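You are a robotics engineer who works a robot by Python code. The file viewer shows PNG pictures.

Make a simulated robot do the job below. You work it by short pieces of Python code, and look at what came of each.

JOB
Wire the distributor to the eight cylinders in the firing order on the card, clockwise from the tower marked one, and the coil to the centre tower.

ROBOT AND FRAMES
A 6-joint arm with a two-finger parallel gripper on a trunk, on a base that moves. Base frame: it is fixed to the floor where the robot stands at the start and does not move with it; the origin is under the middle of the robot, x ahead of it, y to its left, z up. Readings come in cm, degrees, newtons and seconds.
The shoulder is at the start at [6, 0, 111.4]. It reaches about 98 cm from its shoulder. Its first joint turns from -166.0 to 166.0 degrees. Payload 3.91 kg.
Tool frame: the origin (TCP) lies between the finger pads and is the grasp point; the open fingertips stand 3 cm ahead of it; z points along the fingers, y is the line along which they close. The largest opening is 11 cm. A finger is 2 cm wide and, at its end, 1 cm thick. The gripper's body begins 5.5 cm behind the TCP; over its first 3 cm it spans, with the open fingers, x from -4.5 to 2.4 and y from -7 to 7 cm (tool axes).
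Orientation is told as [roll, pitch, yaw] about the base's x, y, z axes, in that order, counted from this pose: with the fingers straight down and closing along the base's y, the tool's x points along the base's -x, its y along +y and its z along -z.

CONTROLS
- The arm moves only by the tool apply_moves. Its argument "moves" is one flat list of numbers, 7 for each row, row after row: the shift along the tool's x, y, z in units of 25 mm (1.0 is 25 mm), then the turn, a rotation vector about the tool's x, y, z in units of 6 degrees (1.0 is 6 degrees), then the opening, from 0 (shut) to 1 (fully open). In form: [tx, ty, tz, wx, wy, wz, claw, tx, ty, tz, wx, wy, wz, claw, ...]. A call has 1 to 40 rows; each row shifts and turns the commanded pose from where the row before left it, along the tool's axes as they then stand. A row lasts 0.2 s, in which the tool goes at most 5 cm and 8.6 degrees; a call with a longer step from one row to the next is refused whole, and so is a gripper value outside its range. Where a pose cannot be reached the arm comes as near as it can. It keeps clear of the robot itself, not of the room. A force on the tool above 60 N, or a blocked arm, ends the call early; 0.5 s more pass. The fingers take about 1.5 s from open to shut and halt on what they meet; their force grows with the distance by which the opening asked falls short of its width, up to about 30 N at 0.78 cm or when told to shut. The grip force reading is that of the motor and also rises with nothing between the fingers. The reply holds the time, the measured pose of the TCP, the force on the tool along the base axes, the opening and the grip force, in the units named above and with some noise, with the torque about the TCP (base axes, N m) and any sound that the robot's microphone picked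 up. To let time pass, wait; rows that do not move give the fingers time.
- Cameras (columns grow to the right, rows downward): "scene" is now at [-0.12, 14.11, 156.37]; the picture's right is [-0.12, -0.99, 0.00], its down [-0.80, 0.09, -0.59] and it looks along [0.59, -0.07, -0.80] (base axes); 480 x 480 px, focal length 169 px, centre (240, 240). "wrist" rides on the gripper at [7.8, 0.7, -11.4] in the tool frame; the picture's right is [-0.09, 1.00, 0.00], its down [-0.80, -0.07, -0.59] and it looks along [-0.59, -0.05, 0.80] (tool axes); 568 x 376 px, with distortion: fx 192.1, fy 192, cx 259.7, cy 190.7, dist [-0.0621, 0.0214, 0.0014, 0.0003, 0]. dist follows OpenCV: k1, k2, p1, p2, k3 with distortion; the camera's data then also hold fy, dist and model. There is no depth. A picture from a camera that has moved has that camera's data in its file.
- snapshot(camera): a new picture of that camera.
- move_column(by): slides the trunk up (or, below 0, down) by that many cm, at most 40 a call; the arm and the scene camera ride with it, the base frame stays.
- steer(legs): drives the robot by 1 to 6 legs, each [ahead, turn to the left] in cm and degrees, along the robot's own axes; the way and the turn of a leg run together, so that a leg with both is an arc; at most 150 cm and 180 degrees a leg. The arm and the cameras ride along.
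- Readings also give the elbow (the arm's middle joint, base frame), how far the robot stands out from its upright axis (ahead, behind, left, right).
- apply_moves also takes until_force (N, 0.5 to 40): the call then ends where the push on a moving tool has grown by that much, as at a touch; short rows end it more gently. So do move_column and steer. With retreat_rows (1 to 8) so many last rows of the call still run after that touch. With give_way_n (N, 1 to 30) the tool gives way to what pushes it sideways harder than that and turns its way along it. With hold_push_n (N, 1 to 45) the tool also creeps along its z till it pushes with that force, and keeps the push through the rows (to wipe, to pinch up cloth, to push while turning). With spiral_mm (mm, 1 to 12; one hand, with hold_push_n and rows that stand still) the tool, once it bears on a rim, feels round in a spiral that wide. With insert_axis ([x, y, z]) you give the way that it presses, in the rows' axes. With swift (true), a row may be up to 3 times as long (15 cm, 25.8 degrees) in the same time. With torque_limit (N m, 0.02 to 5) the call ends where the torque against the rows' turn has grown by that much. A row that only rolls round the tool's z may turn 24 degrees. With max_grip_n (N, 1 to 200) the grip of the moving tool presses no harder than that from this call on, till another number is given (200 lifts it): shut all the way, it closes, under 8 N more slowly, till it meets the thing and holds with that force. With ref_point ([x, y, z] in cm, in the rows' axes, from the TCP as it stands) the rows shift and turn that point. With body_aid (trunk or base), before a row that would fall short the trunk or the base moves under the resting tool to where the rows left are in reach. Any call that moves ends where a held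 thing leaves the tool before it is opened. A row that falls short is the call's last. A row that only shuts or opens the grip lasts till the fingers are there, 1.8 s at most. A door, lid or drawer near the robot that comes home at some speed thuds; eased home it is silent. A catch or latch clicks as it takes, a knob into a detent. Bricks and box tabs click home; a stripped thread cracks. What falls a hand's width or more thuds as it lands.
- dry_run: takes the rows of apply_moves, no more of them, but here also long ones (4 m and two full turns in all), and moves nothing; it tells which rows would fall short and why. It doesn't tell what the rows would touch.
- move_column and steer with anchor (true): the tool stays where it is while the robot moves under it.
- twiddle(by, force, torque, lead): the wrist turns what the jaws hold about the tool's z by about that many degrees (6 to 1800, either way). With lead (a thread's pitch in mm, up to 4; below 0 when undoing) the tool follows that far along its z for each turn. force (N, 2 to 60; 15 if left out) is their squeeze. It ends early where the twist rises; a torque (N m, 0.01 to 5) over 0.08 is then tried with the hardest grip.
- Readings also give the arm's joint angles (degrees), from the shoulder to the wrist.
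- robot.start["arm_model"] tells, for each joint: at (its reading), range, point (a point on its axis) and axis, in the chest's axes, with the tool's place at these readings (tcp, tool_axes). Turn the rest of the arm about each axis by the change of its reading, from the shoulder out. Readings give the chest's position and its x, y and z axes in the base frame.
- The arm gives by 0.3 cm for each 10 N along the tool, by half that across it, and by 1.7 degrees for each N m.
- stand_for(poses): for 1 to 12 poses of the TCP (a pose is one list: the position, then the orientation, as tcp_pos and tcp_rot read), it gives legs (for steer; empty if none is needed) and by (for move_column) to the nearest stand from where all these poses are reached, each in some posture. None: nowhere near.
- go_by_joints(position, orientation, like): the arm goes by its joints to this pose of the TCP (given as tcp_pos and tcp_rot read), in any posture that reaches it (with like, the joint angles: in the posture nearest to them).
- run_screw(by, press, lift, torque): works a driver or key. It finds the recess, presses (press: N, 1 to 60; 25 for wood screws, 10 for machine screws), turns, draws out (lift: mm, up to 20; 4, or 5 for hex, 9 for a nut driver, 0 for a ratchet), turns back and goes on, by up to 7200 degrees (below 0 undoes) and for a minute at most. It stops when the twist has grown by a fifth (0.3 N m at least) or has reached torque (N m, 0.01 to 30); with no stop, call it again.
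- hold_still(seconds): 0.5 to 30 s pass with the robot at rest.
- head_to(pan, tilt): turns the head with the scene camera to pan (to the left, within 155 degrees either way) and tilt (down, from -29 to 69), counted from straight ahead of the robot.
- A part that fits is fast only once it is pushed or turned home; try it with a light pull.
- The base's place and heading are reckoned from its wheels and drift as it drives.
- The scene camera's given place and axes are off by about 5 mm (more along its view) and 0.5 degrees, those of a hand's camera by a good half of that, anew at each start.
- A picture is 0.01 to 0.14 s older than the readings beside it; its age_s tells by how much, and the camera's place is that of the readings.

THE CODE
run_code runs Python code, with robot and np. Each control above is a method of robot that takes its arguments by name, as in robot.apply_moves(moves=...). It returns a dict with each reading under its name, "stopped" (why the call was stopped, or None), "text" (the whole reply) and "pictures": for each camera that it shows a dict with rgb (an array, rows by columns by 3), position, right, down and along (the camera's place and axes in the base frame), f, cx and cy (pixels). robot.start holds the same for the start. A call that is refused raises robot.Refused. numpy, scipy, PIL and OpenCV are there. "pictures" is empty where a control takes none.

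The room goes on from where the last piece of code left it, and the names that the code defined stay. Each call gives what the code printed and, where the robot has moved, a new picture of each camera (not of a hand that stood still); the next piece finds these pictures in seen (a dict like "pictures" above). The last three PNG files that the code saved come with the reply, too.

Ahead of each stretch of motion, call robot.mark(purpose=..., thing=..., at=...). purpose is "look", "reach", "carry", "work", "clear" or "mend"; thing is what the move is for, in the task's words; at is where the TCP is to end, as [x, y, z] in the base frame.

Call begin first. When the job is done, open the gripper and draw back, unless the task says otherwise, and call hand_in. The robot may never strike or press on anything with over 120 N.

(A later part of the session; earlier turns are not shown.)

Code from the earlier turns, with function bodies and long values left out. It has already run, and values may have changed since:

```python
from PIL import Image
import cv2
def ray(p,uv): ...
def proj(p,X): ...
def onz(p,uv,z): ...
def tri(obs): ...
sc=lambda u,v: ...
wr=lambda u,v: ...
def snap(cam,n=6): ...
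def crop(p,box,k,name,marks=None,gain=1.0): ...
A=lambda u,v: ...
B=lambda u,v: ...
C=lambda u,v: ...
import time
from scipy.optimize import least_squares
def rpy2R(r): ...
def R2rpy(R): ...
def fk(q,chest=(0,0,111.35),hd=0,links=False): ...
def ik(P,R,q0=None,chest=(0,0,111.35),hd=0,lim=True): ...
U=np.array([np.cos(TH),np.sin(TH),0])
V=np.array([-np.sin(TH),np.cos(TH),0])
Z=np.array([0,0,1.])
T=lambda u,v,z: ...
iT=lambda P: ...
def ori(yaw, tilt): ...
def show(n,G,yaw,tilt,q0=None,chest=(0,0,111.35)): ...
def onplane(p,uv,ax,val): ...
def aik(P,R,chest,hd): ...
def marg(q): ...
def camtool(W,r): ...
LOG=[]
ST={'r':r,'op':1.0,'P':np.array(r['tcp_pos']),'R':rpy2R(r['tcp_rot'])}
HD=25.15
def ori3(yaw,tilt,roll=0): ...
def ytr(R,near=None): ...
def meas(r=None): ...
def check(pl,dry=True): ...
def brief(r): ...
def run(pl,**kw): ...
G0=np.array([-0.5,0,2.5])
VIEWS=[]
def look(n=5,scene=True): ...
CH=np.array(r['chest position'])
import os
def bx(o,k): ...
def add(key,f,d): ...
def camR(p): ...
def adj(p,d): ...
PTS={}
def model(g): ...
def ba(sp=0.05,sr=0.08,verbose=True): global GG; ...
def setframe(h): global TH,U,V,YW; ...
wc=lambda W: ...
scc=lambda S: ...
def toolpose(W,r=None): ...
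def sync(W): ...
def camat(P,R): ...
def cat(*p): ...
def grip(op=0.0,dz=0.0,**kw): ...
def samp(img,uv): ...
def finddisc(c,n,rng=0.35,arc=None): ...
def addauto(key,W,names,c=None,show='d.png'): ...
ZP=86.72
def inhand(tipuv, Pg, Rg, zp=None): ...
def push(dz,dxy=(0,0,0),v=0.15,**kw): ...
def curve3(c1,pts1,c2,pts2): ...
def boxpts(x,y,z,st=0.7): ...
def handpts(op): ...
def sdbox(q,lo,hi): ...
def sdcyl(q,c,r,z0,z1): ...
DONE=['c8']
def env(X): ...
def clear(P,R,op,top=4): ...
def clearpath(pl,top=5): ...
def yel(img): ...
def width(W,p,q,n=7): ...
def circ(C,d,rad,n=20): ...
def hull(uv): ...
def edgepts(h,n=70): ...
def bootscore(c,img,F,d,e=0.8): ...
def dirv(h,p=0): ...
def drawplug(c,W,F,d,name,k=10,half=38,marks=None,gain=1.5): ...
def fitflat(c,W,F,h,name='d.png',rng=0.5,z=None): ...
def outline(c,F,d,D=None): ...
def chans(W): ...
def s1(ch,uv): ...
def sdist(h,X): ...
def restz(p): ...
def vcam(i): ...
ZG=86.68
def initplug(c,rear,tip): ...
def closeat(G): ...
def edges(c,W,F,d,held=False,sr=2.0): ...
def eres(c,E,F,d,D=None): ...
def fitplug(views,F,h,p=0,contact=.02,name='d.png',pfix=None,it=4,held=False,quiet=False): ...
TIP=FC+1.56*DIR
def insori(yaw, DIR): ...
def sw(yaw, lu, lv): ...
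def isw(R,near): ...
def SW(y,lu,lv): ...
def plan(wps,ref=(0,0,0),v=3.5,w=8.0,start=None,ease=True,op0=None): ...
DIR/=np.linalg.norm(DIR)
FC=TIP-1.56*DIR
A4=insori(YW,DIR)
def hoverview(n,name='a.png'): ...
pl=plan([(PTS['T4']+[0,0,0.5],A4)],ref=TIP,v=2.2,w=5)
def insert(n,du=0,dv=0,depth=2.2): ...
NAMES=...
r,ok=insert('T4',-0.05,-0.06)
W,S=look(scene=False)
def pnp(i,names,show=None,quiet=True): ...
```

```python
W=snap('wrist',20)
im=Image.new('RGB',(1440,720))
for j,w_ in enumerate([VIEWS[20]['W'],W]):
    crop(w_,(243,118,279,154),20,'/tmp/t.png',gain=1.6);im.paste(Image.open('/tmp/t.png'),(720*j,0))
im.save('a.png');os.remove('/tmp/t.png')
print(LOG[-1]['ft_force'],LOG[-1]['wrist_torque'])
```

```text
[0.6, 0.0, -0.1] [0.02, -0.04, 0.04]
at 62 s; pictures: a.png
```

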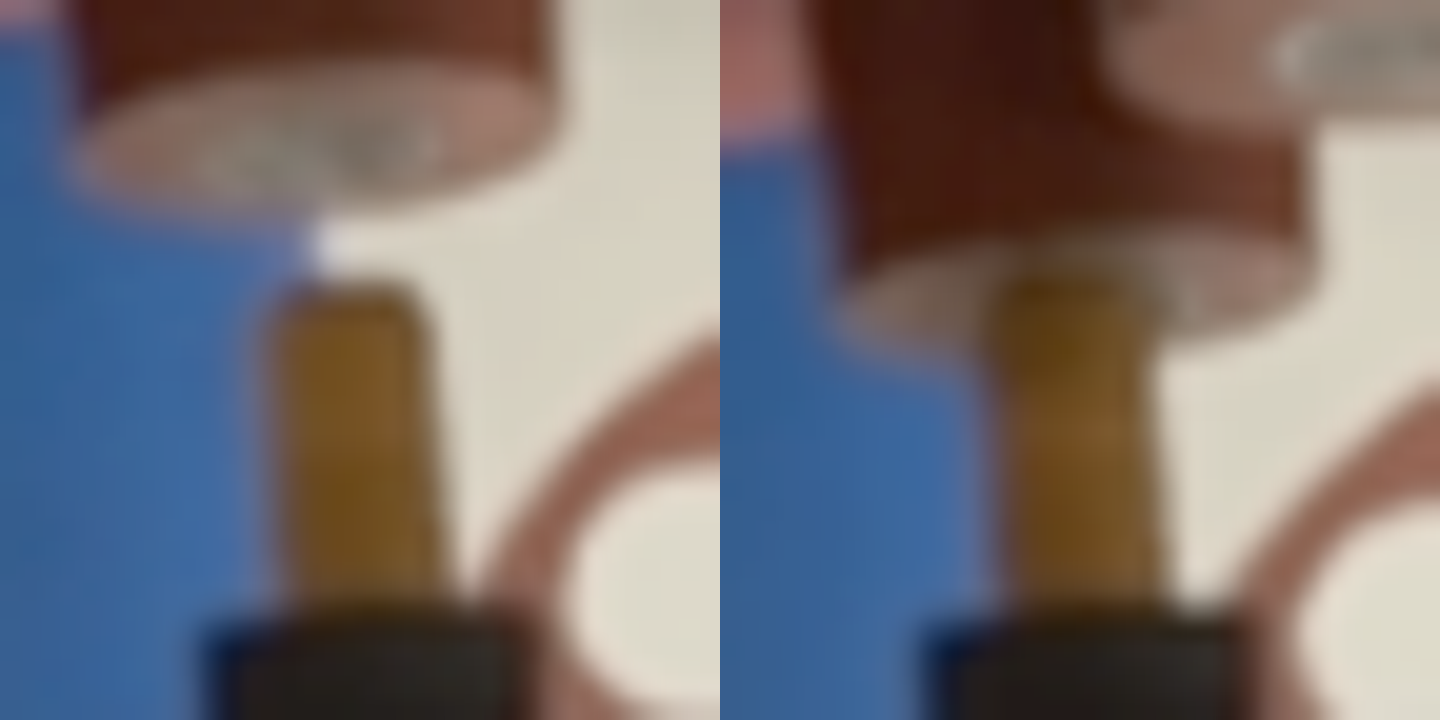

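```python
ST['P'],ST['R']=pnp(21,['T1','T2','T8','T7','c2','c3'])
a=ytr(ST['R'],ST['yaw']);t0=ST['P']+ST['R']@TIP;X=t0+0.16*U+0.07*V
p1=plan([(X+[0,0,0.1],a)],ref=TIP,v=0.3,ease=False);p2=plan([(X+[0,0,-0.7],a)],ref=TIP,v=0.16,ease=False,start=p1['ps'][-1])
r=run(cat(p1,p2),until_force=5)
W,S=look(scene=False);CP,CR=ST['P'].copy(),ST['R'].copy()
ST['P'],ST['R']=pnp(-1,['T1','T2','T8','T7','c2','c3']);hoverview('T4')
```

```text
pnp shift uvz [ 0.15 -0.06  0.01] [ 0.12 -0.01 -0.07] {'T1': 0.2, 'T2': 0.1, 'T8': 0.1, 'T7': 0.0, 'c2': 0.1, 'c3': 0.2}
t 64.0 tcp [49.46 30.13 98.9 ] uvz [55.46 16.69 98.9 ] ytr [14.5 55.8  0.2] F [-0.1, 0.8, 1.4] Tq [0.0, -0.04, 0.01] op 1.35 grip 30.0 stop stopped in row 6: the force on the tool changed by as much as was asked; the commanded pose now lies on the row's line, as far along as the tool got
   ["joints allow a turn about the tool's z of: [60.0, -270.0]", "stopped in row 6: the force on the tool changed by as much as was asked; the commanded pose now lies on the row's line, as far along as the tool got"]
   err [0. 0. 0.] [0. 0. 0.] q [-47.2, 15.6, 0.0, 107.0, -71.2, 47.4, 105.2]
view 22
pnp shift uvz [ 0.06 -0.01 -0.08] [ 0.07  0.03 -0.  ] {'T1': 0.0, 'T2': 0.1, 'T8': 0.1, 'T7': 0.1, 'c2': 0.1, 'c3': 0.1}
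tip - socket [ 0.12 -0.04 -0.6 ]
at 64 s; pictures: scene, wrist, a.png
```

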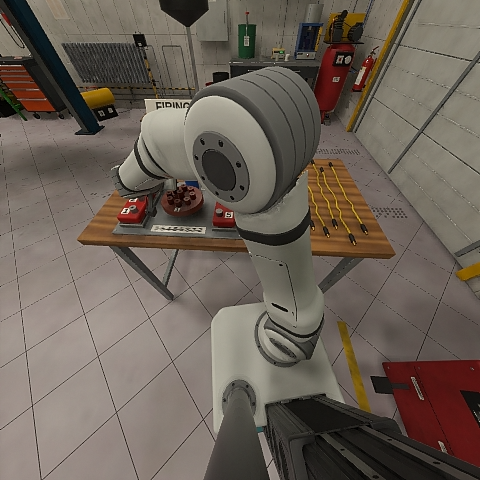

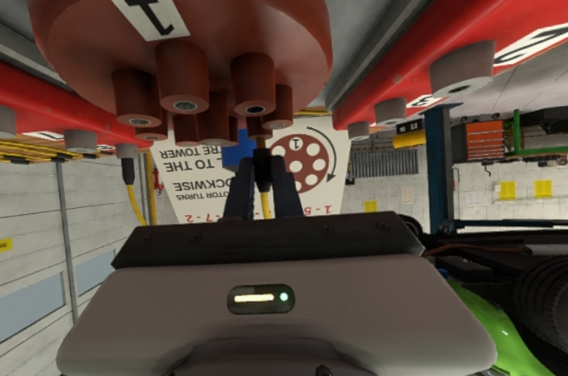

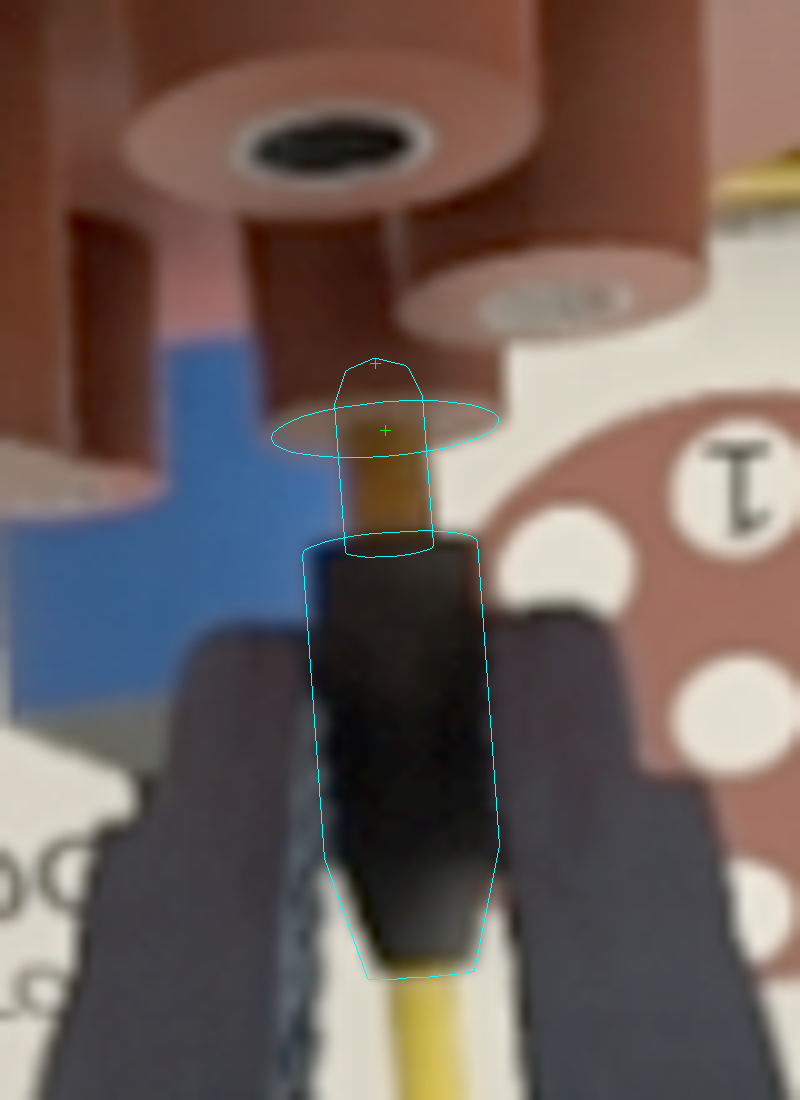

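```python
a=ytr(ST['R'],ST['yaw']);t0=ST['P']+ST['R']@TIP
r=run(plan([(t0+[0,0,-1.65],a)],ref=TIP,v=0.2,ease=False),until_force=28)
W,S=look(scene=False);CP,CR=ST['P'].copy(),ST['R'].copy()
ST['P'],ST['R']=pnp(-1,['T1','T2','T8','T7','c2','c3']);hoverview('T4')
```

```text
t 66.1 tcp [49.46 30.1  97.81] uvz [55.45 16.66 97.81] ytr [14.7 56.6  0.4] F [1.1, -0.2, 14.1] Tq [0.06, -0.41, -0.02] op 1.35 grip 30.4 stop None
   ["joints allow a turn about the tool's z of: [60.0, -280.0]", 'heard: snap']
   err [-0.09  0.02  0.55] [ 0.37 -0.84  0.11] q [-47.4, 16.3, 0.0, 108.2, -74.1, 47.2, 108.8]
view 23
pnp shift uvz [-0.19 -0.13 -0.03] [ 0.87 -0.07 -0.8 ] {'T1': 0.7, 'T2': 4.4, 'T8': 1.0, 'T7': 2.0, 'c2': 1.5, 'c3': 1.8}
tip - socket [-0.03 -0.05 -1.61]
at 66 s; pictures: scene, wrist, a.png
```

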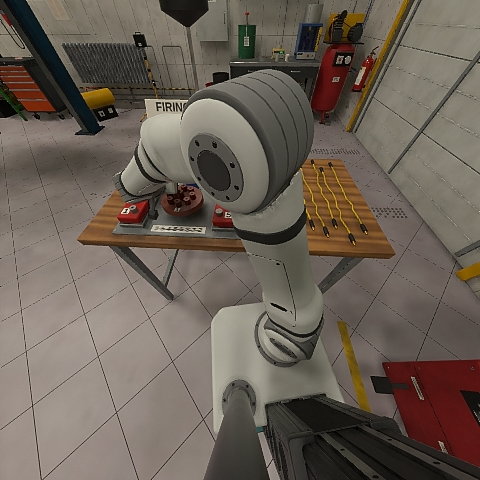

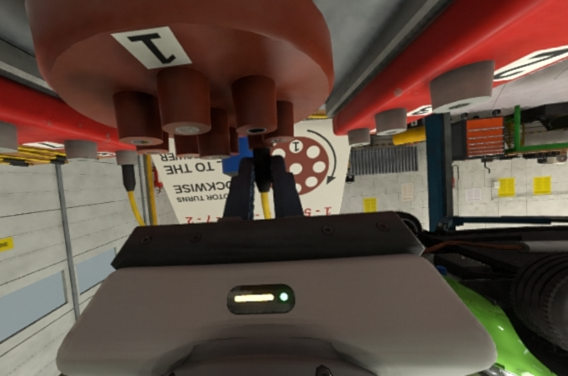

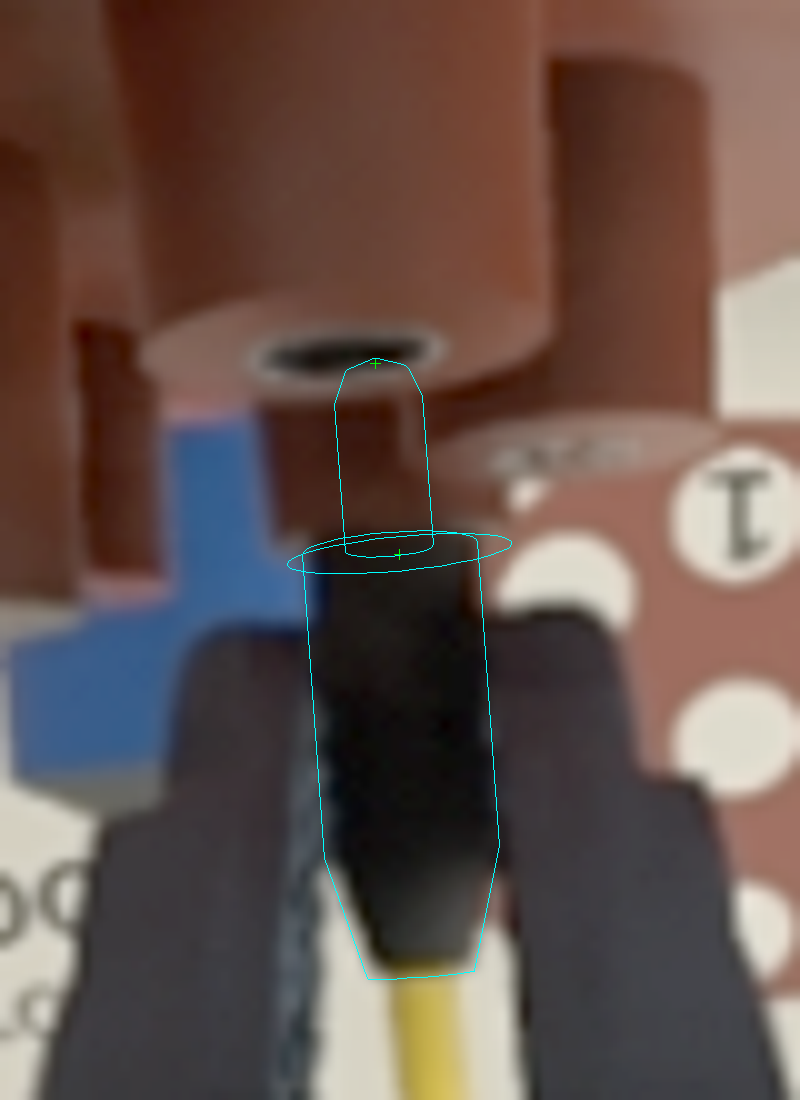

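```python
def release(n,op=2.1):
    robot.mark(purpose='clear',thing='plug in '+NAMES[n],at=(ST['P']-4*ST['R'][:,2]).tolist())
    R=CR;rows=np.array([np.r_[R.T@np.array([0,0,0.55])/2.5,0,0,0,0],np.r_[0,0,0,0,0,0,op/11]])
    r=run(dict(rows=rows,ps=[(CP+[0,0,.55],CR)]*2,yaw=ST['yaw']));ST['P'],ST['R']=meas(r)
    if n not in DONE: DONE.append(n)
release('T4')
g=ST['P']+ST['R']@G0
robot.mark(purpose='reach',thing='second ignition lead, far plug',at=T(90.5,-21.8,89).tolist())
pl=plan([(g-4*ST['R'][:,2],(YW,55),2.1),(T(49,8,106),(YW,46),2.6),(T(52,-14,110),SW(-12,34,0),2.8)],ref=G0,v=4);check(pl,False);clearpath(pl)
r=run(pl);W,S=look();sync(W)
crop(S,(130,110,290,240),8,'b.png',gain=1.3)
crop(W,(0,0,568,300),2,'c.png',gain=1.2)
```

```text
t 66.7 tcp [49.38 30.09 97.68] uvz [55.37 16.67 97.68] ytr [14.5 55.7  0.2] F [1.4, 0.4, 0.6] Tq [-0.01, 0.01, 0.01] op 2.15 grip 0.0 stop None
   ["joints allow a turn about the tool's z of: [60.0, -280.0]"]
   err [-0.17  0.01 -0.13] [-0.07 -0.02 -0.02] q [-47.3, 16.3, 0.0, 107.9, -72.6, 47.0, 107.3]
12 rows; q min [-51. -20. 108. -71.  49.  53.] max [-10.  15. 116. -14.  56. 106.] maxstep [8. 5. 2. 6. 3. 7.]
clear [(0.6, 'tip', 'plug T4', 0), (0.75, 'tip', 'TC', 0), (1.22, 'tip', 'lead T4', 0), (1.24, 'tip', 'T3', 0), (1.78, 'tip', 'T4', 0)]
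t 69.7 tcp [ 51.99  -0.69 111.81] uvz [ 50.14 -13.77 111.81] ytr [-8.1 30.7 14.6] F [0.3, 0.6, 1.0] Tq [-0.02, 0.0, 0.02] op 2.84 grip 0.0 stop None
   ["joints allow a turn about the tool's z of: [120.0, -220.0]"]
   err [-0.09 -0.02 -0.01] [ 0.11  0.38 -0.07] q [-10.1, -19.3, 0.0, 114.8, -14.0, 53.2, 52.6]
view 24
at 70 s; pictures: scene, wrist, b.png, c.png
```

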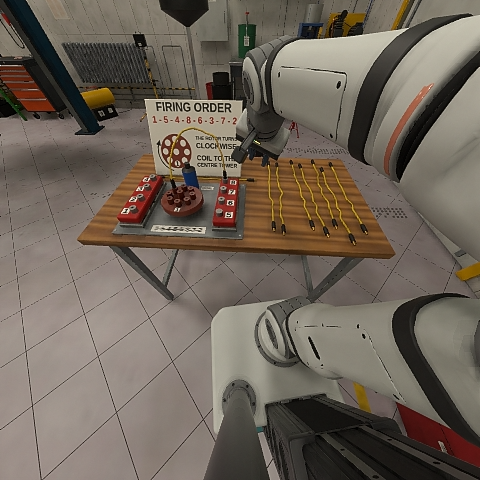

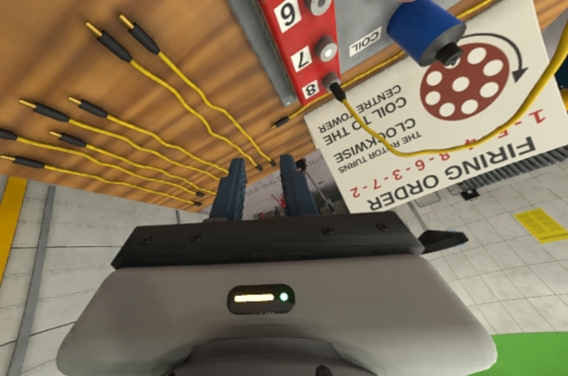

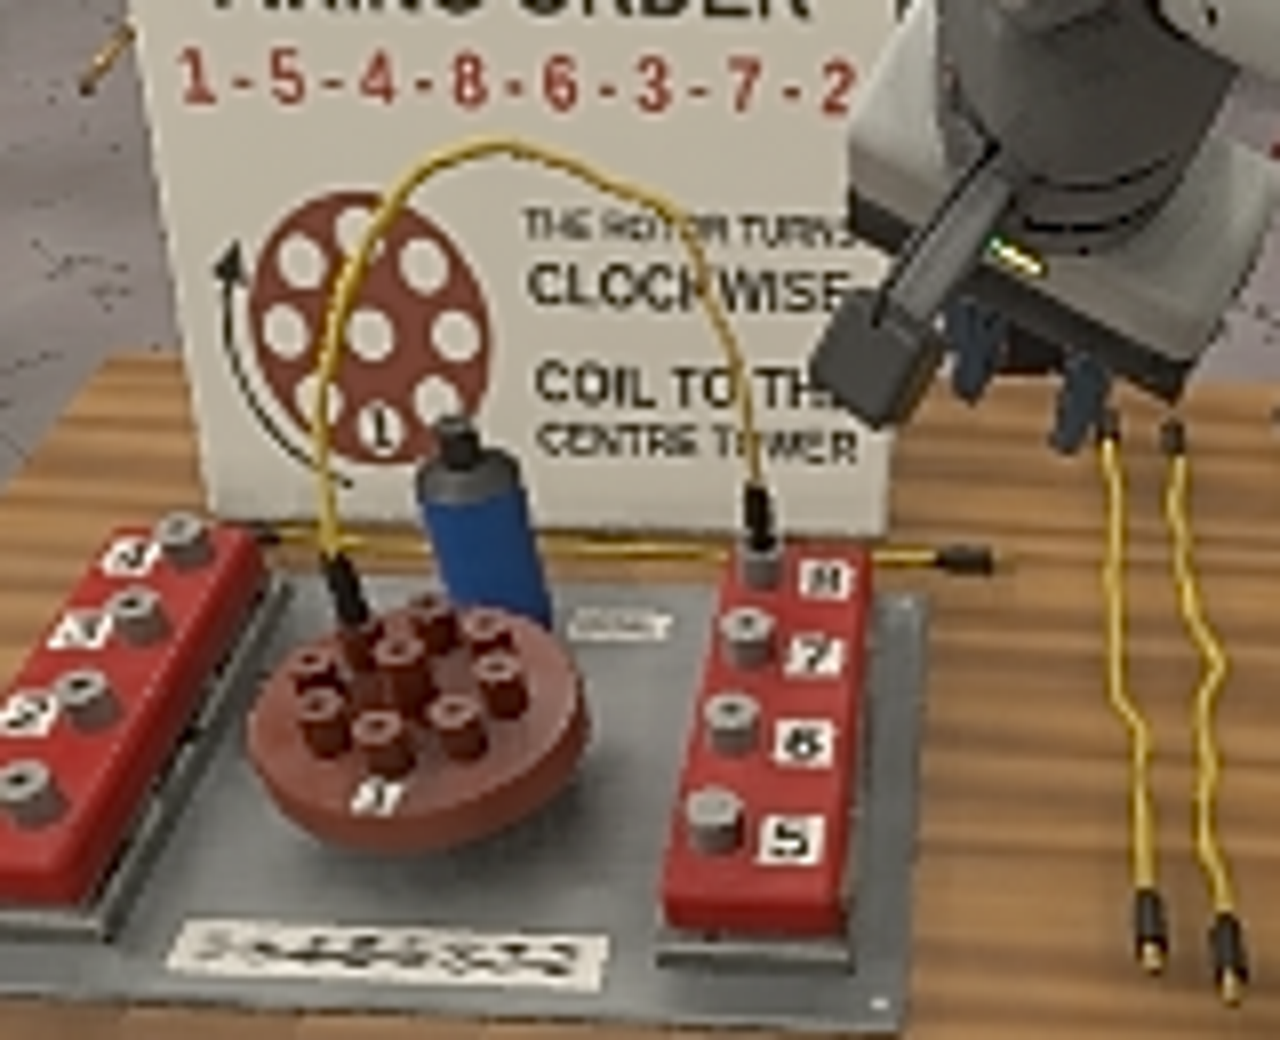

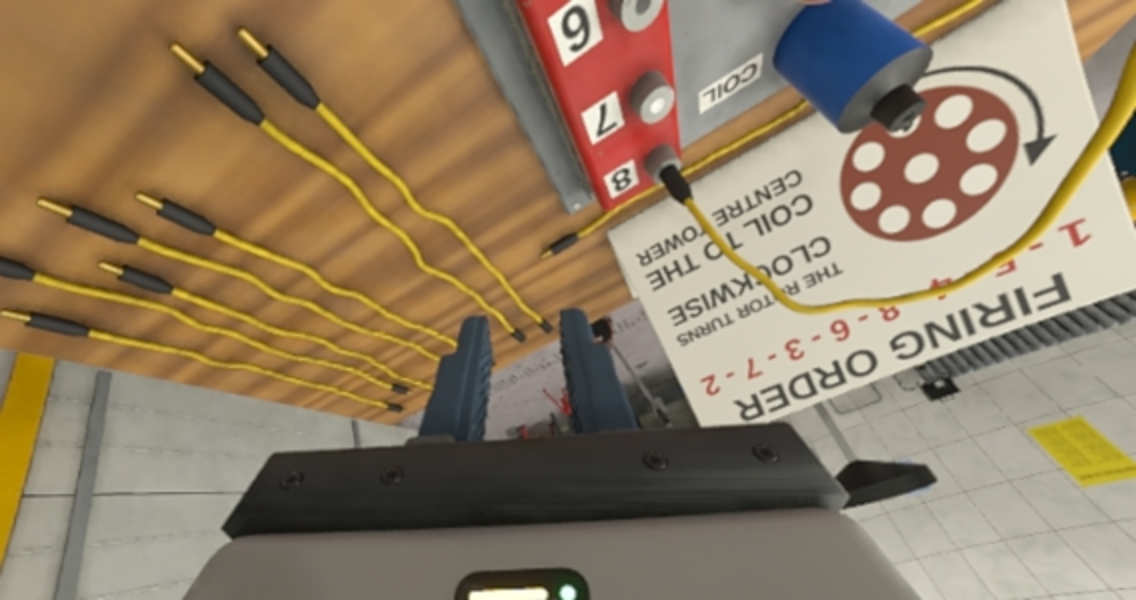

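```python
cw,cs=camat(ST['P'],ST['R']),scc(S);g=bx((0,0),2);h_=bx((130,110),8)
spts=[h_(*x) for x in[(757,485),(748,410),(730,330),(700,255),(680,218),(600,182),(510,147),(440,163),(390,205),(350,270),(328,350),(322,430),(326,490),(330,555)]]
wpts=[g(*x) for x in[(688,200),(720,245),(760,283),(800,308),(860,304),(920,295),(970,278),(1020,245),(1060,200),(1100,145),(1132,85)]]
def curve3o(c1,pts1,c2,pts2,prior,wp=0.03):
    pts2=np.array(pts2,float);t=np.linspace(0,len(pts2)-1,150);q=np.stack([np.interp(t,range(len(pts2)),pts2[:,i]) for i in(0,1)],1);out=[]
    for p in pts1:
        rs=[tri([(c1,p),(c2,x)]) for x in q];i=int(np.argmin([r_[1][0]+wp*prior(r_[0]) for r_ in rs]));out.append(np.r_[iT(rs[i][0]),rs[i][1][0]])
    return np.array(out)
def planeprior(a,b):
    A_,B_=PTS[a],PTS[b];n=np.cross(B_-A_,Z);n/=np.linalg.norm(n);return lambda X:abs((X-A_)@n)
print(curve3o(cs,spts,cw,wpts,planeprior('c8','T4')))
```

```text
[[ 65.04  -1.96  98.1    0.03]
 [ 65.69  -1.72 101.54   0.05]
 [ 65.46  -1.26 105.32   0.05]
 [ 66.24  -0.09 108.06   0.01]
 [ 65.11   0.46 109.86   0.13]
 [ 65.16   3.6  111.16   0.09]
 [ 70.07   8.5  110.64   0.01]
 [ 67.75  10.96 110.84   0.  ]
 [ 66.65  13.19 109.57   0.01]
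 [ 65.28  15.18 107.52   0.03]
 [ 64.4   16.67 105.2    0.71]
 [ 62.82  16.52 104.17   2.39]
 [-35.88 -31.83 160.     0.08]
 [-32.67 -30.83 160.01   0.14]]
at 70 s; pictures: none, as the robot has not moved
```

```python
def resamp(q,st=.5):
    q=np.array(q,float);L=np.r_[0,np.cumsum(np.linalg.norm(np.diff(q,axis=0),axis=1))];t=np.arange(0,L[-1],st)
    return np.stack([np.interp(t,L,q[:,i]) for i in range(3)],1)
ARCH={'a8':resamp([(66.1,-1.8,97.6),(65.7,-1.7,101.5),(65.5,-1.3,105.3),(65.6,.3,109.5),(66.5,3.6,111),(68.5,8.5,111),(67.7,11,110.8),(66.6,13.2,109.6),(65.3,15.2,107.5),(62,16.3,103.5),(57.7,16.6,98.6)])}
from scipy.spatial import cKDTree
_env0=env
def env(X):
    o=_env0(X);q=iT(X)
    for n in list(o):
        if n.startswith('lead ') and n[5:] in ARCHED: o.pop(n)
    for k,a in ARCH.items(): o[k]=cKDTree(a).query(q)[0]-.33
    return o
ARCHED={'c8','T4'}
for hd_ in(30,40,50):
  for t in(50,55,62):
    R=ori3(YW+hd_,t);P=PTS['coil']+[0,0,3.5]-R@G0;print(hd_,t,aik(P,R,CH,HD).round(0),clear(P,R,1.4,3))
F2=T(92.9,-21.6,ZP);h2=YW+0.2
G=F2-1.92*dirv(h2);G[2]=ZG+.06;y=h2+8-180
pl=plan([(T(72,-21,104),SW(-95,33,2),2.8),(G+T(-.8,0,4),(y+3,-35),2.8),(G,(y,-35),2.8)],ref=G0,v=4,w=8.2);check(pl,False);clearpath(pl)
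```

```text
30 50 [-25.  14.  99. -13.  18.  16.] [(-0.22, 'body', 'a8'), (1.45, 'finger', 'a8'), (2.09, 'tip', 'coil')]
30 55 [-25.  13. 103. -25.  11.  28.] [(0.17, 'body', 'a8'), (1.65, 'finger', 'a8'), (2.04, 'tip', 'coil')]
30 62 [ -25.   12.  108. -108.    5.  111.] [(1.04, 'body', 'a8'), (1.89, 'finger', 'a8'), (1.99, 'tip', 'coil')]
40 50 [-21.  14.  99.  20.  19. -25.] [(-0.19, 'body', 'a8'), (1.99, 'finger', 'a8'), (2.09, 'tip', 'coil')]
40 55 [-21.  13. 103.  36.  12. -40.] [(-0.16, 'body', 'a8'), (2.04, 'tip', 'coil'), (2.19, 'finger', 'a8')]
40 62 [ -21.   12.  107.  100.    8. -105.] [(0.03, 'body', 'a8'), (1.99, 'tip', 'coil'), (2.41, 'finger', 'a8')]
50 50 [-18.  15.  97.  41.  26. -53.] [(-0.07, 'body', 'a8'), (2.09, 'tip', 'coil'), (2.11, 'wrist', 'a8')]
50 55 [-17.  14. 101.  57.  22. -69.] [(-0.19, 'body', 'a8'), (1.98, 'wrist', 'a8'), (2.04, 'tip', 'coil')]
50 62 [-16.  14. 106.  88.  20. -99.] [(-0.14, 'body', 'a8'), (1.99, 'tip', 'coil'), (2.11, 'wrist', 'a8')]
21 rows; q min [ -9. -18.  69. -13.  33.  55.] max [ 11.  42. 114.  11.  53. 166.] maxstep [3. 5. 4. 2. 3. 7.]
clear [(0.13, 'tip', 'table', 20), (2.42, 'finger', 'table', 20), (5.0, 'body', 'table', 20), (8.58, 'body', 'card', 20), (10.73, 'wrist', 'table', 20)]
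at 70 s; pictures: none, as the robot has not moved
```

```python
for hd_ in(0,10,15,20):
  for t in(55,):
    for dz in(3.5,1.9):
      R=ori3(YW+hd_,t);P=PTS['coil']+[0,0,dz]-R@G0;print(hd_,t,aik(P,R,CH,HD).round(0),clear(P,R,1.4,3))
r=run(pl);W,S=look(scene=False);sync(W)
F,h,p,_=fitplug([vcam(-1)],F2,h2,0,name='a.png')
print('G0',iT(ST['P']+ST['R']@G0),'wanted',iT(F-1.92*dirv(h)))
```

```text
0 55 [-35.  19.  95. -63.  41.  86.] [(-0.1, 'finger', 'a8'), (1.92, 'body', 'a8'), (2.04, 'tip', 'coil')]
0 55 [-35.  19.  96. -65.  40.  89.] [(-0.09, 'finger', 'a8'), (0.44, 'tip', 'coil'), (0.9, 'body', 'a8')]
10 55 [-32.  16.  99. -62.  30.  78.] [(0.35, 'finger', 'a8'), (2.04, 'tip', 'coil'), (2.31, 'body', 'a8')]
10 55 [-32.  16. 100. -65.  29.  83.] [(0.44, 'tip', 'coil'), (0.74, 'finger', 'a8'), (1.35, 'body', 'a8')]
15 55 [-31.  15. 100. -60.  25.  73.] [(0.71, 'finger', 'a8'), (1.71, 'body', 'a8'), (2.04, 'tip', 'coil')]
15 55 [-31.  15. 102. -64.  24.  78.] [(0.44, 'tip', 'coil'), (1.16, 'finger', 'a8'), (1.64, 'body', 'a8')]
20 55 [-29.  14. 101. -55.  19.  65.] [(1.03, 'finger', 'a8'), (1.13, 'body', 'a8'), (2.04, 'tip', 'coil')]
20 55 [-29.  14. 103. -61.  18.  71.] [(0.44, 'tip', 'coil'), (1.55, 'finger', 'a8'), (1.97, 'body', 'a8')]
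t 74.3 tcp [92.81  1.78 89.35] uvz [ 90.26 -21.67  89.35] ytr [-156.9  -35.     0.1] F [0.2, 0.1, -0.7] Tq [0.0, -0.02, 0.01] op 2.84 grip 0.0 stop None
   ["joints allow a turn about the tool's z of: [0.0, -340.0]"]
   err [0.27 0.15 0.28] [-0.08 -0.03  0.34] q [10.4, 42.3, 0.0, 70.0, 8.6, 33.4, 165.8]
view 25
plug front [ 92.98 -21.48  86.73] heading from u 0.7 pitch 1.6 above rest 0.01 rms 0.181 [81]
G0 [ 91.17 -21.48  87.04] wanted [ 91.06 -21.51  86.73]
at 74 s; pictures: scene, wrist, a.png
```

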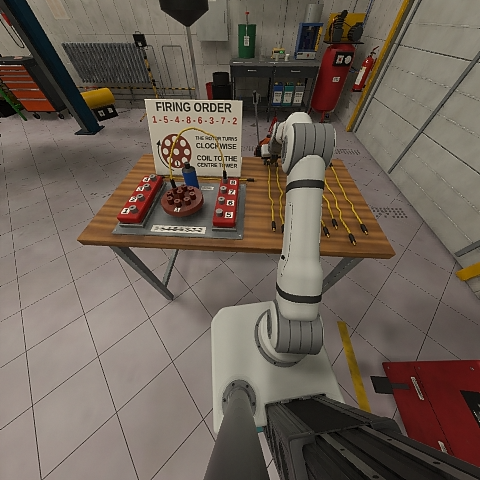

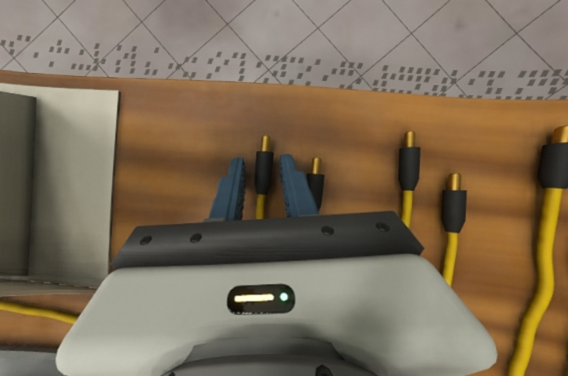

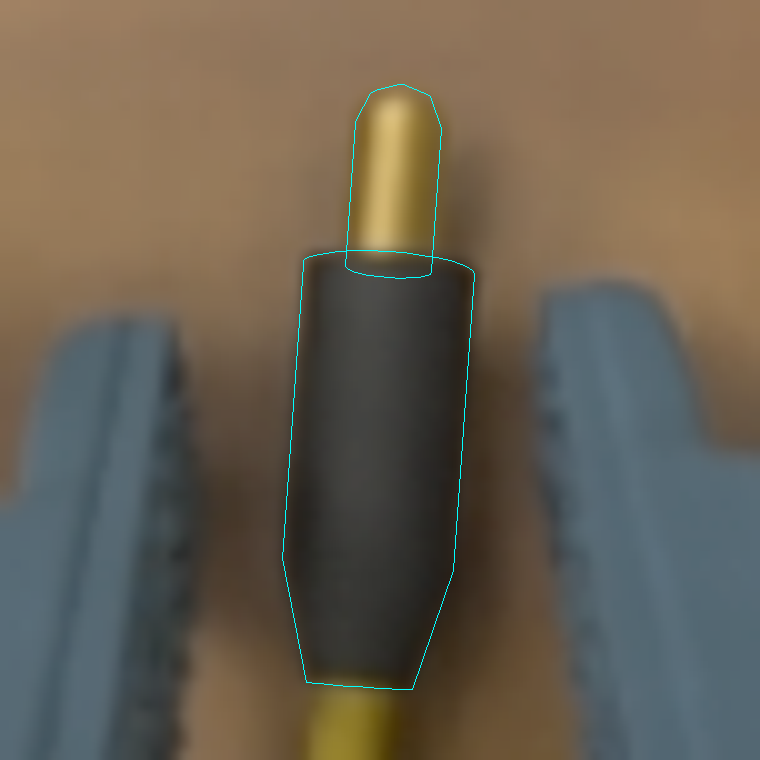

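```python
def held(F,p):
    """in-hand pose after closing: plug keeps its height and pitch, and lines up with the fingers"""
    global DIR,FC,TIP
    W=VIEWS[-1]['W'];P,R=ST['P'],ST['R'];hh=np.degrees(np.arctan2(R[1,2]+R[1,0],R[0,2]+R[0,0]))
    Gc=F-1.92*dirv(H0,p);Fi=Gc+1.92*dirv(hh,p);Fi=Fi-R[:,1]*((Fi-P)@R[:,1])
    c=camat(P,R);x=np.zeros(2);d=dirv(hh,p)
    for it in range(3):
        E=edges(c,W,Fi+x[0]*d+x[1]*R[:,1],d,held=True,sr=3 if it==0 else 1.6);E=[e for e in E if (e[1]-proj(c,Fi))@(proj(c,Fi+d)-proj(c,Fi))>-80]
        f=lambda x:eres(c,E,Fi+x[0]*d+x[1]*R[:,1],d)
        x=least_squares(f,x,loss='soft_l1',f_scale=.3,jac=lambda x:np.stack([(f(x+dx)-f(x-dx))/.02 for dx in np.eye(2)*.01],1)).x
    Fi=Fi+x[0]*d+x[1]*R[:,1];DIR=R.T@d;DIR[1]=0;DIR/=np.linalg.norm(DIR);FC=R.T@(Fi-P);TIP=FC+1.56*DIR
    print('held shift',x,'FC',FC,'DIR',DIR,'alpha %.1f'%np.degrees(np.arctan2(DIR[0],DIR[2])),'face beyond finger corner %.2f'%((FC-[1,0,2.9])@DIR),'axis over low corner %.2f'%((FC-[-1,0,2.9])@[DIR[2],0,-DIR[0]]))
    drawplug(c,W,Fi,d,'a.png',gain=1.7)
G=F-1.92*dirv(h);G[2]=ZG;H0=h
r=closeat(G);W,S=look(scene=False);sync(W);F[2]=ZP;held(F,0)
```

```text
t 75.0 tcp [92.79  1.67 89.11] uvz [ 90.21 -21.77  89.11] ytr [-156.8  -35.     0.2] F [1.4, 0.3, 1.6] Tq [0.05, -0.05, 0.0] op 1.33 grip 29.9 stop None
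   ["joints allow a turn about the tool's z of: [0.0, -340.0]"]
   err [ 0.19 -0.07  0.09] [-0.04 -0.07  0.01] q [10.4, 42.2, 0.0, 70.7, 8.7, 32.7, 165.6]
view 26
held shift [ 0.05 -0.07] FC [ 1.08 -0.07  3.63] DIR [0.82 0.   0.57] alpha 55.0 face beyond finger corner 0.48 axis over low corner 0.59
at 75 s; pictures: scene, wrist, a.png
```

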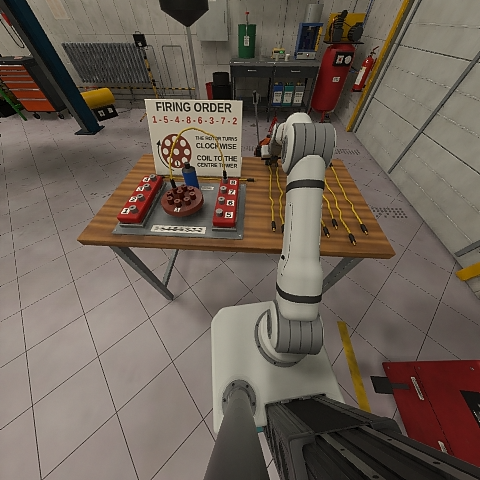

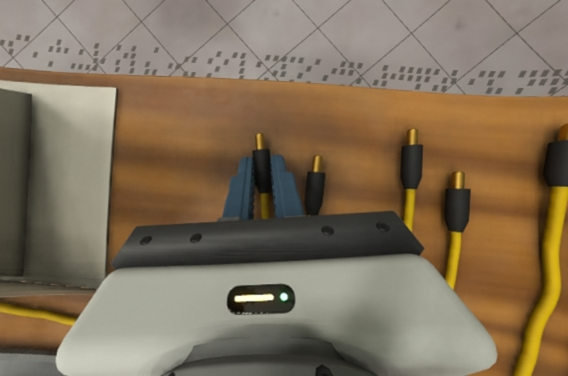

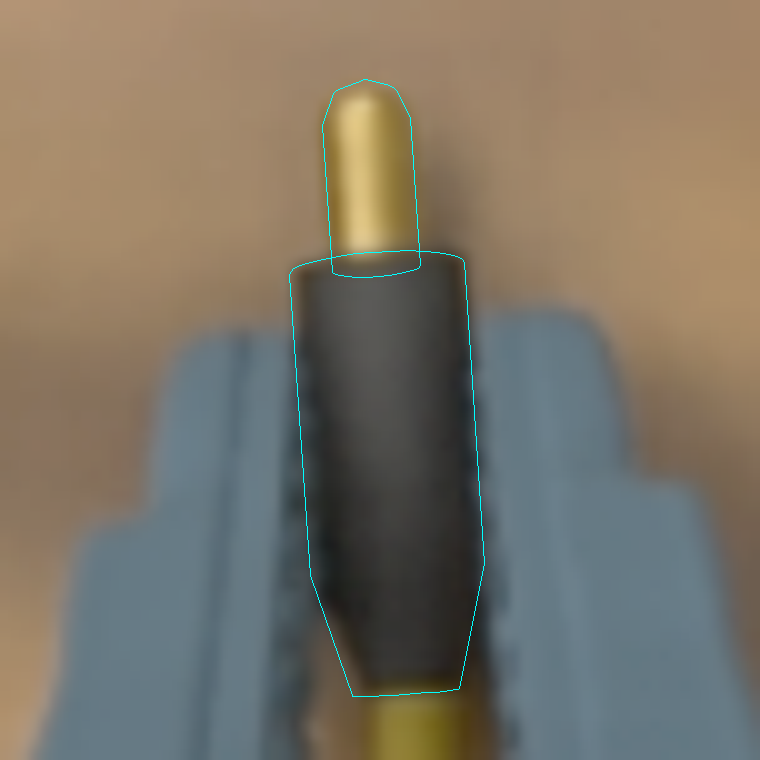

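```python
AC=insori(YW+18,DIR)
robot.mark(purpose='carry',thing='second lead to the coil',at=(PTS['coil']-ori3(*AC)@TIP).tolist())
g=ST['P']+ST['R']@G0
pl=plan([(T(87.5,-21,99),SW(-148,35,5)),(T(73,-18,117),SW(-95,36,6)),(T(57.5,-9,123),SW(-40,38,7)),(T(56.5,3,116),SW(8,42,9)),(T(64.5,11.6,105.5),(YW+16,48))],ref=G0,v=4.3,w=8.2);check(pl,False);clearpath(pl)
d=robot.dry_run(moves=pl['rows'].ravel().tolist())['text'];print(d)
if d.startswith('every'):
    r=run(pl);W,S=look();sync(W)
    crop(W,(0,0,450,260),3,'a.png',gain=1.3);crop(S,(130,110,330,260),7,'b.png',gain=1.3)
```

```text
28 rows; q min [-31. -10.  68. -37.  32.  50.] max [ 10.  41. 100.   8.  64. 166.] maxstep [3. 4. 3. 3. 6. 7.]
clear [(1.97, 'tip', 'a8', 27), (2.17, 'tip', 'table', 0), (2.78, 'finger', 'a8', 27), (4.4, 'body', 'a8', 27), (4.46, 'finger', 'table', 0)]
every row is in reach
t 81.1 tcp [ 57.67  26.66 106.56] uvz [ 62.53  11.26 106.56] ytr [30.1 48.1  0.2] F [0.2, 0.4, 0.7] Tq [0.01, 0.02, 0.0] op 1.31 grip 30.0 stop None
   ["joints allow a turn about the tool's z of: [120.0, -220.0]"]
   err [ 0.06  0.29 -0.24] [ 0.22  0.01 -0.48] q [-30.9, 9.0, 0.0, 99.8, -37.8, 31.7, 51.5]
view 27
at 82 s; pictures: scene, wrist, a.png, b.png
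```

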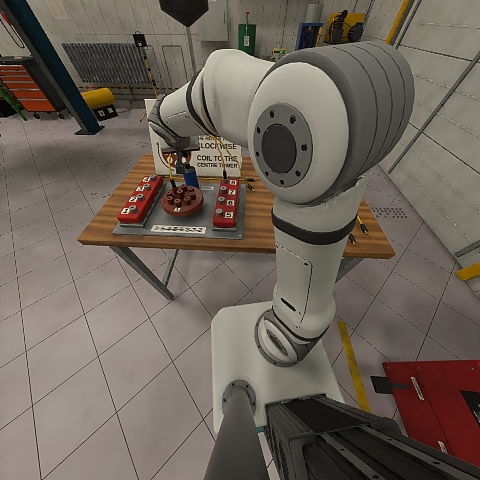

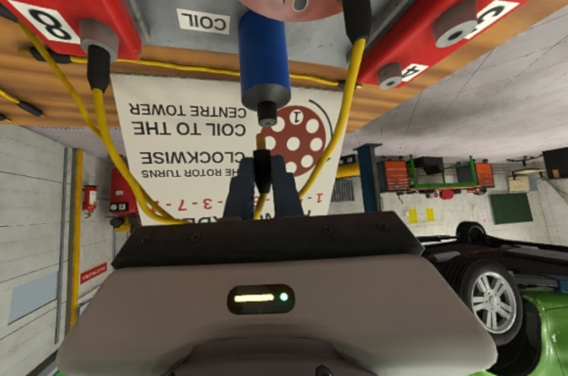

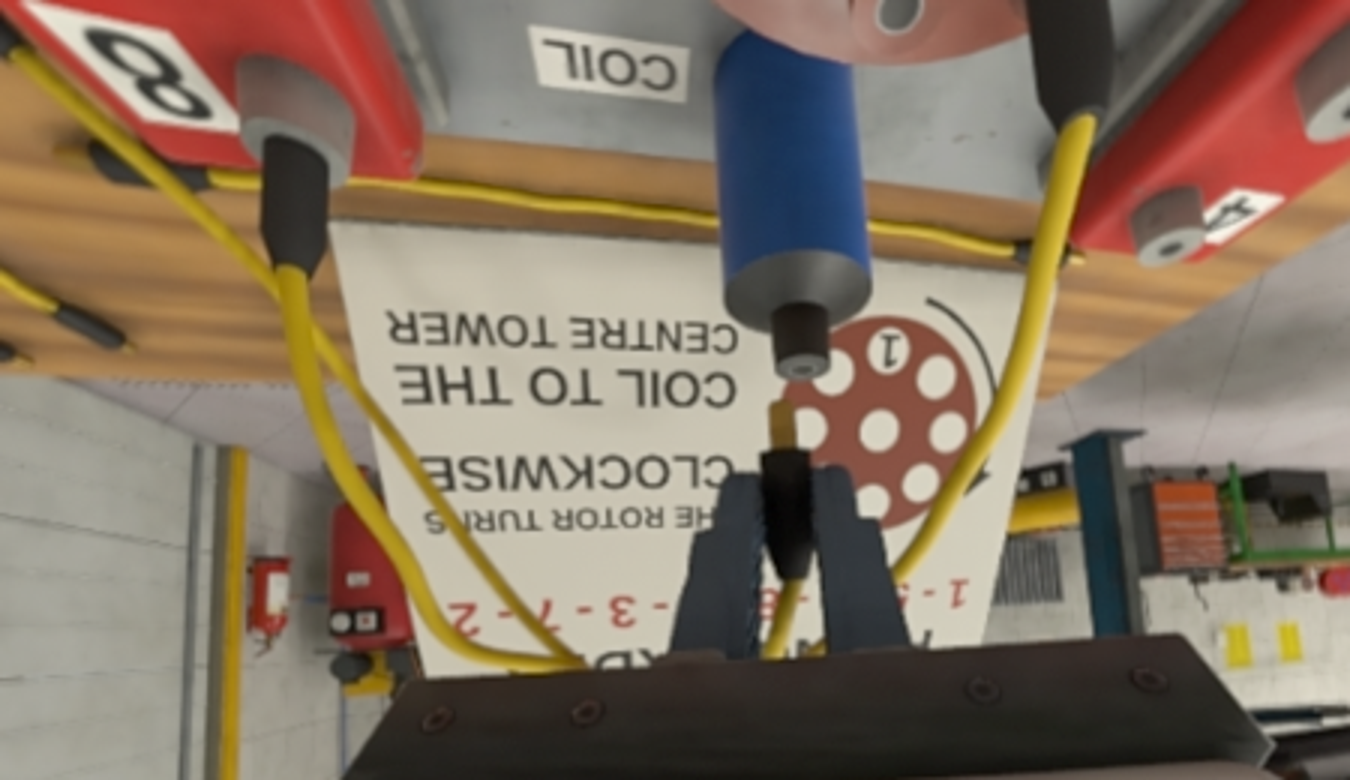

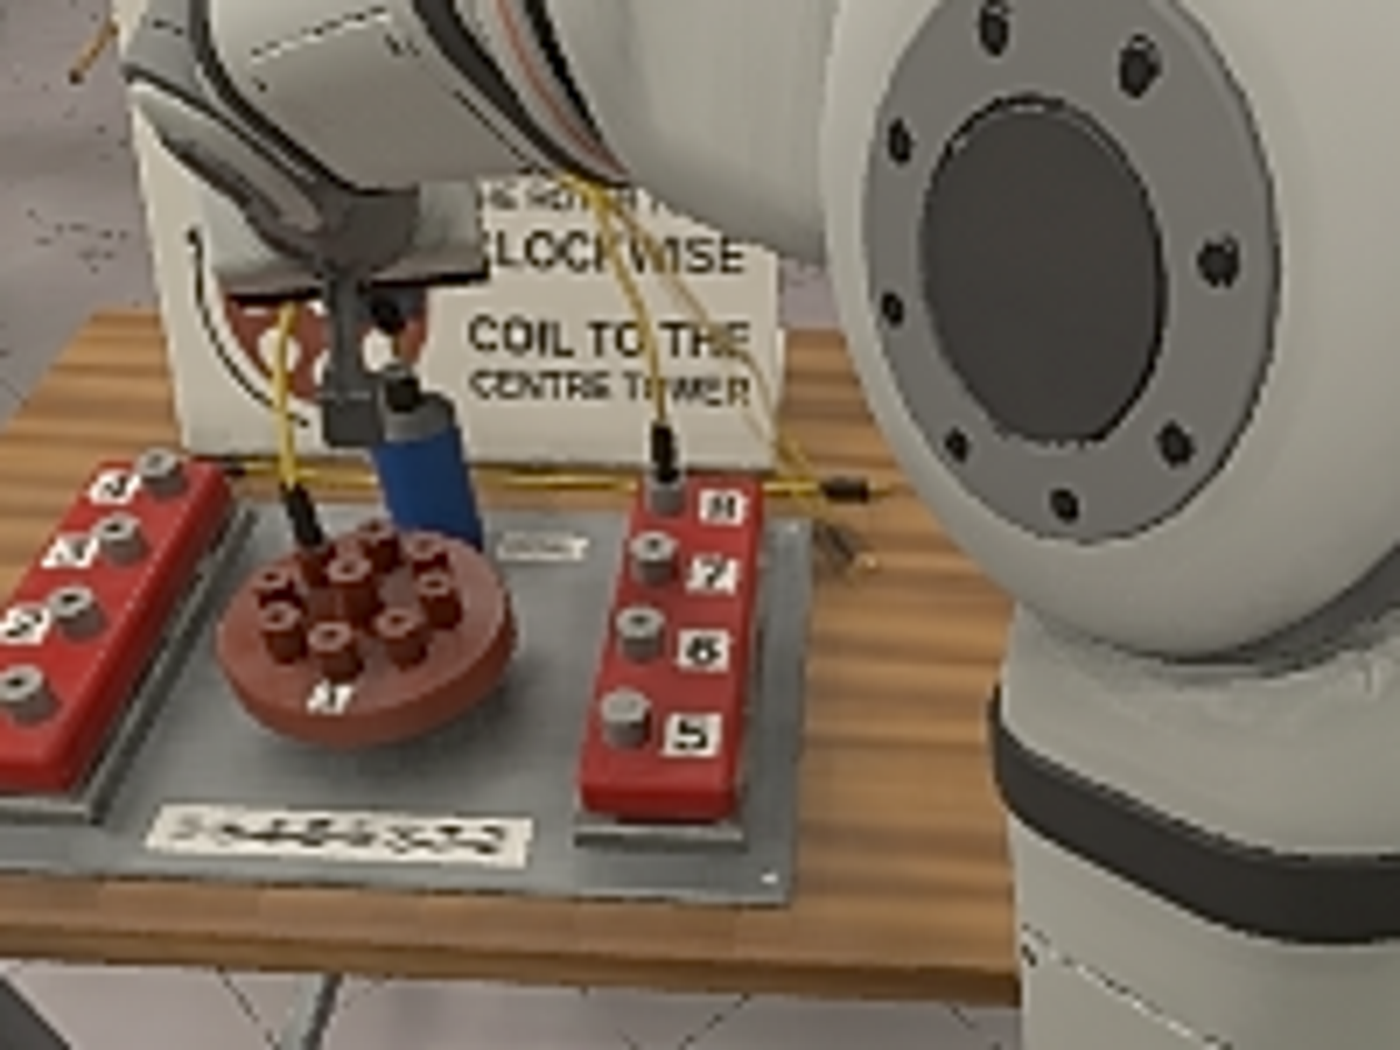

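```python
im=Image.new('RGB',(1440,960));Ss=[]
for j in range(6):
    q=robot.snapshot(camera='scene');Ss.append(q['pictures']['scene'])
    crop(Ss[-1],(215,145,275,205),8,'/tmp/t.png',gain=1.3);im.paste(Image.open('/tmp/t.png'),(480*(j%3),480*(j//3)));time.sleep(.15)
im.save('a.png');os.remove('/tmp/t.png')
W=snap('wrist',3);crop(W,(0,0,200,150),6,'b.png',gain=1.4)
```

```text
at 89 s; pictures: a.png, b.png
```

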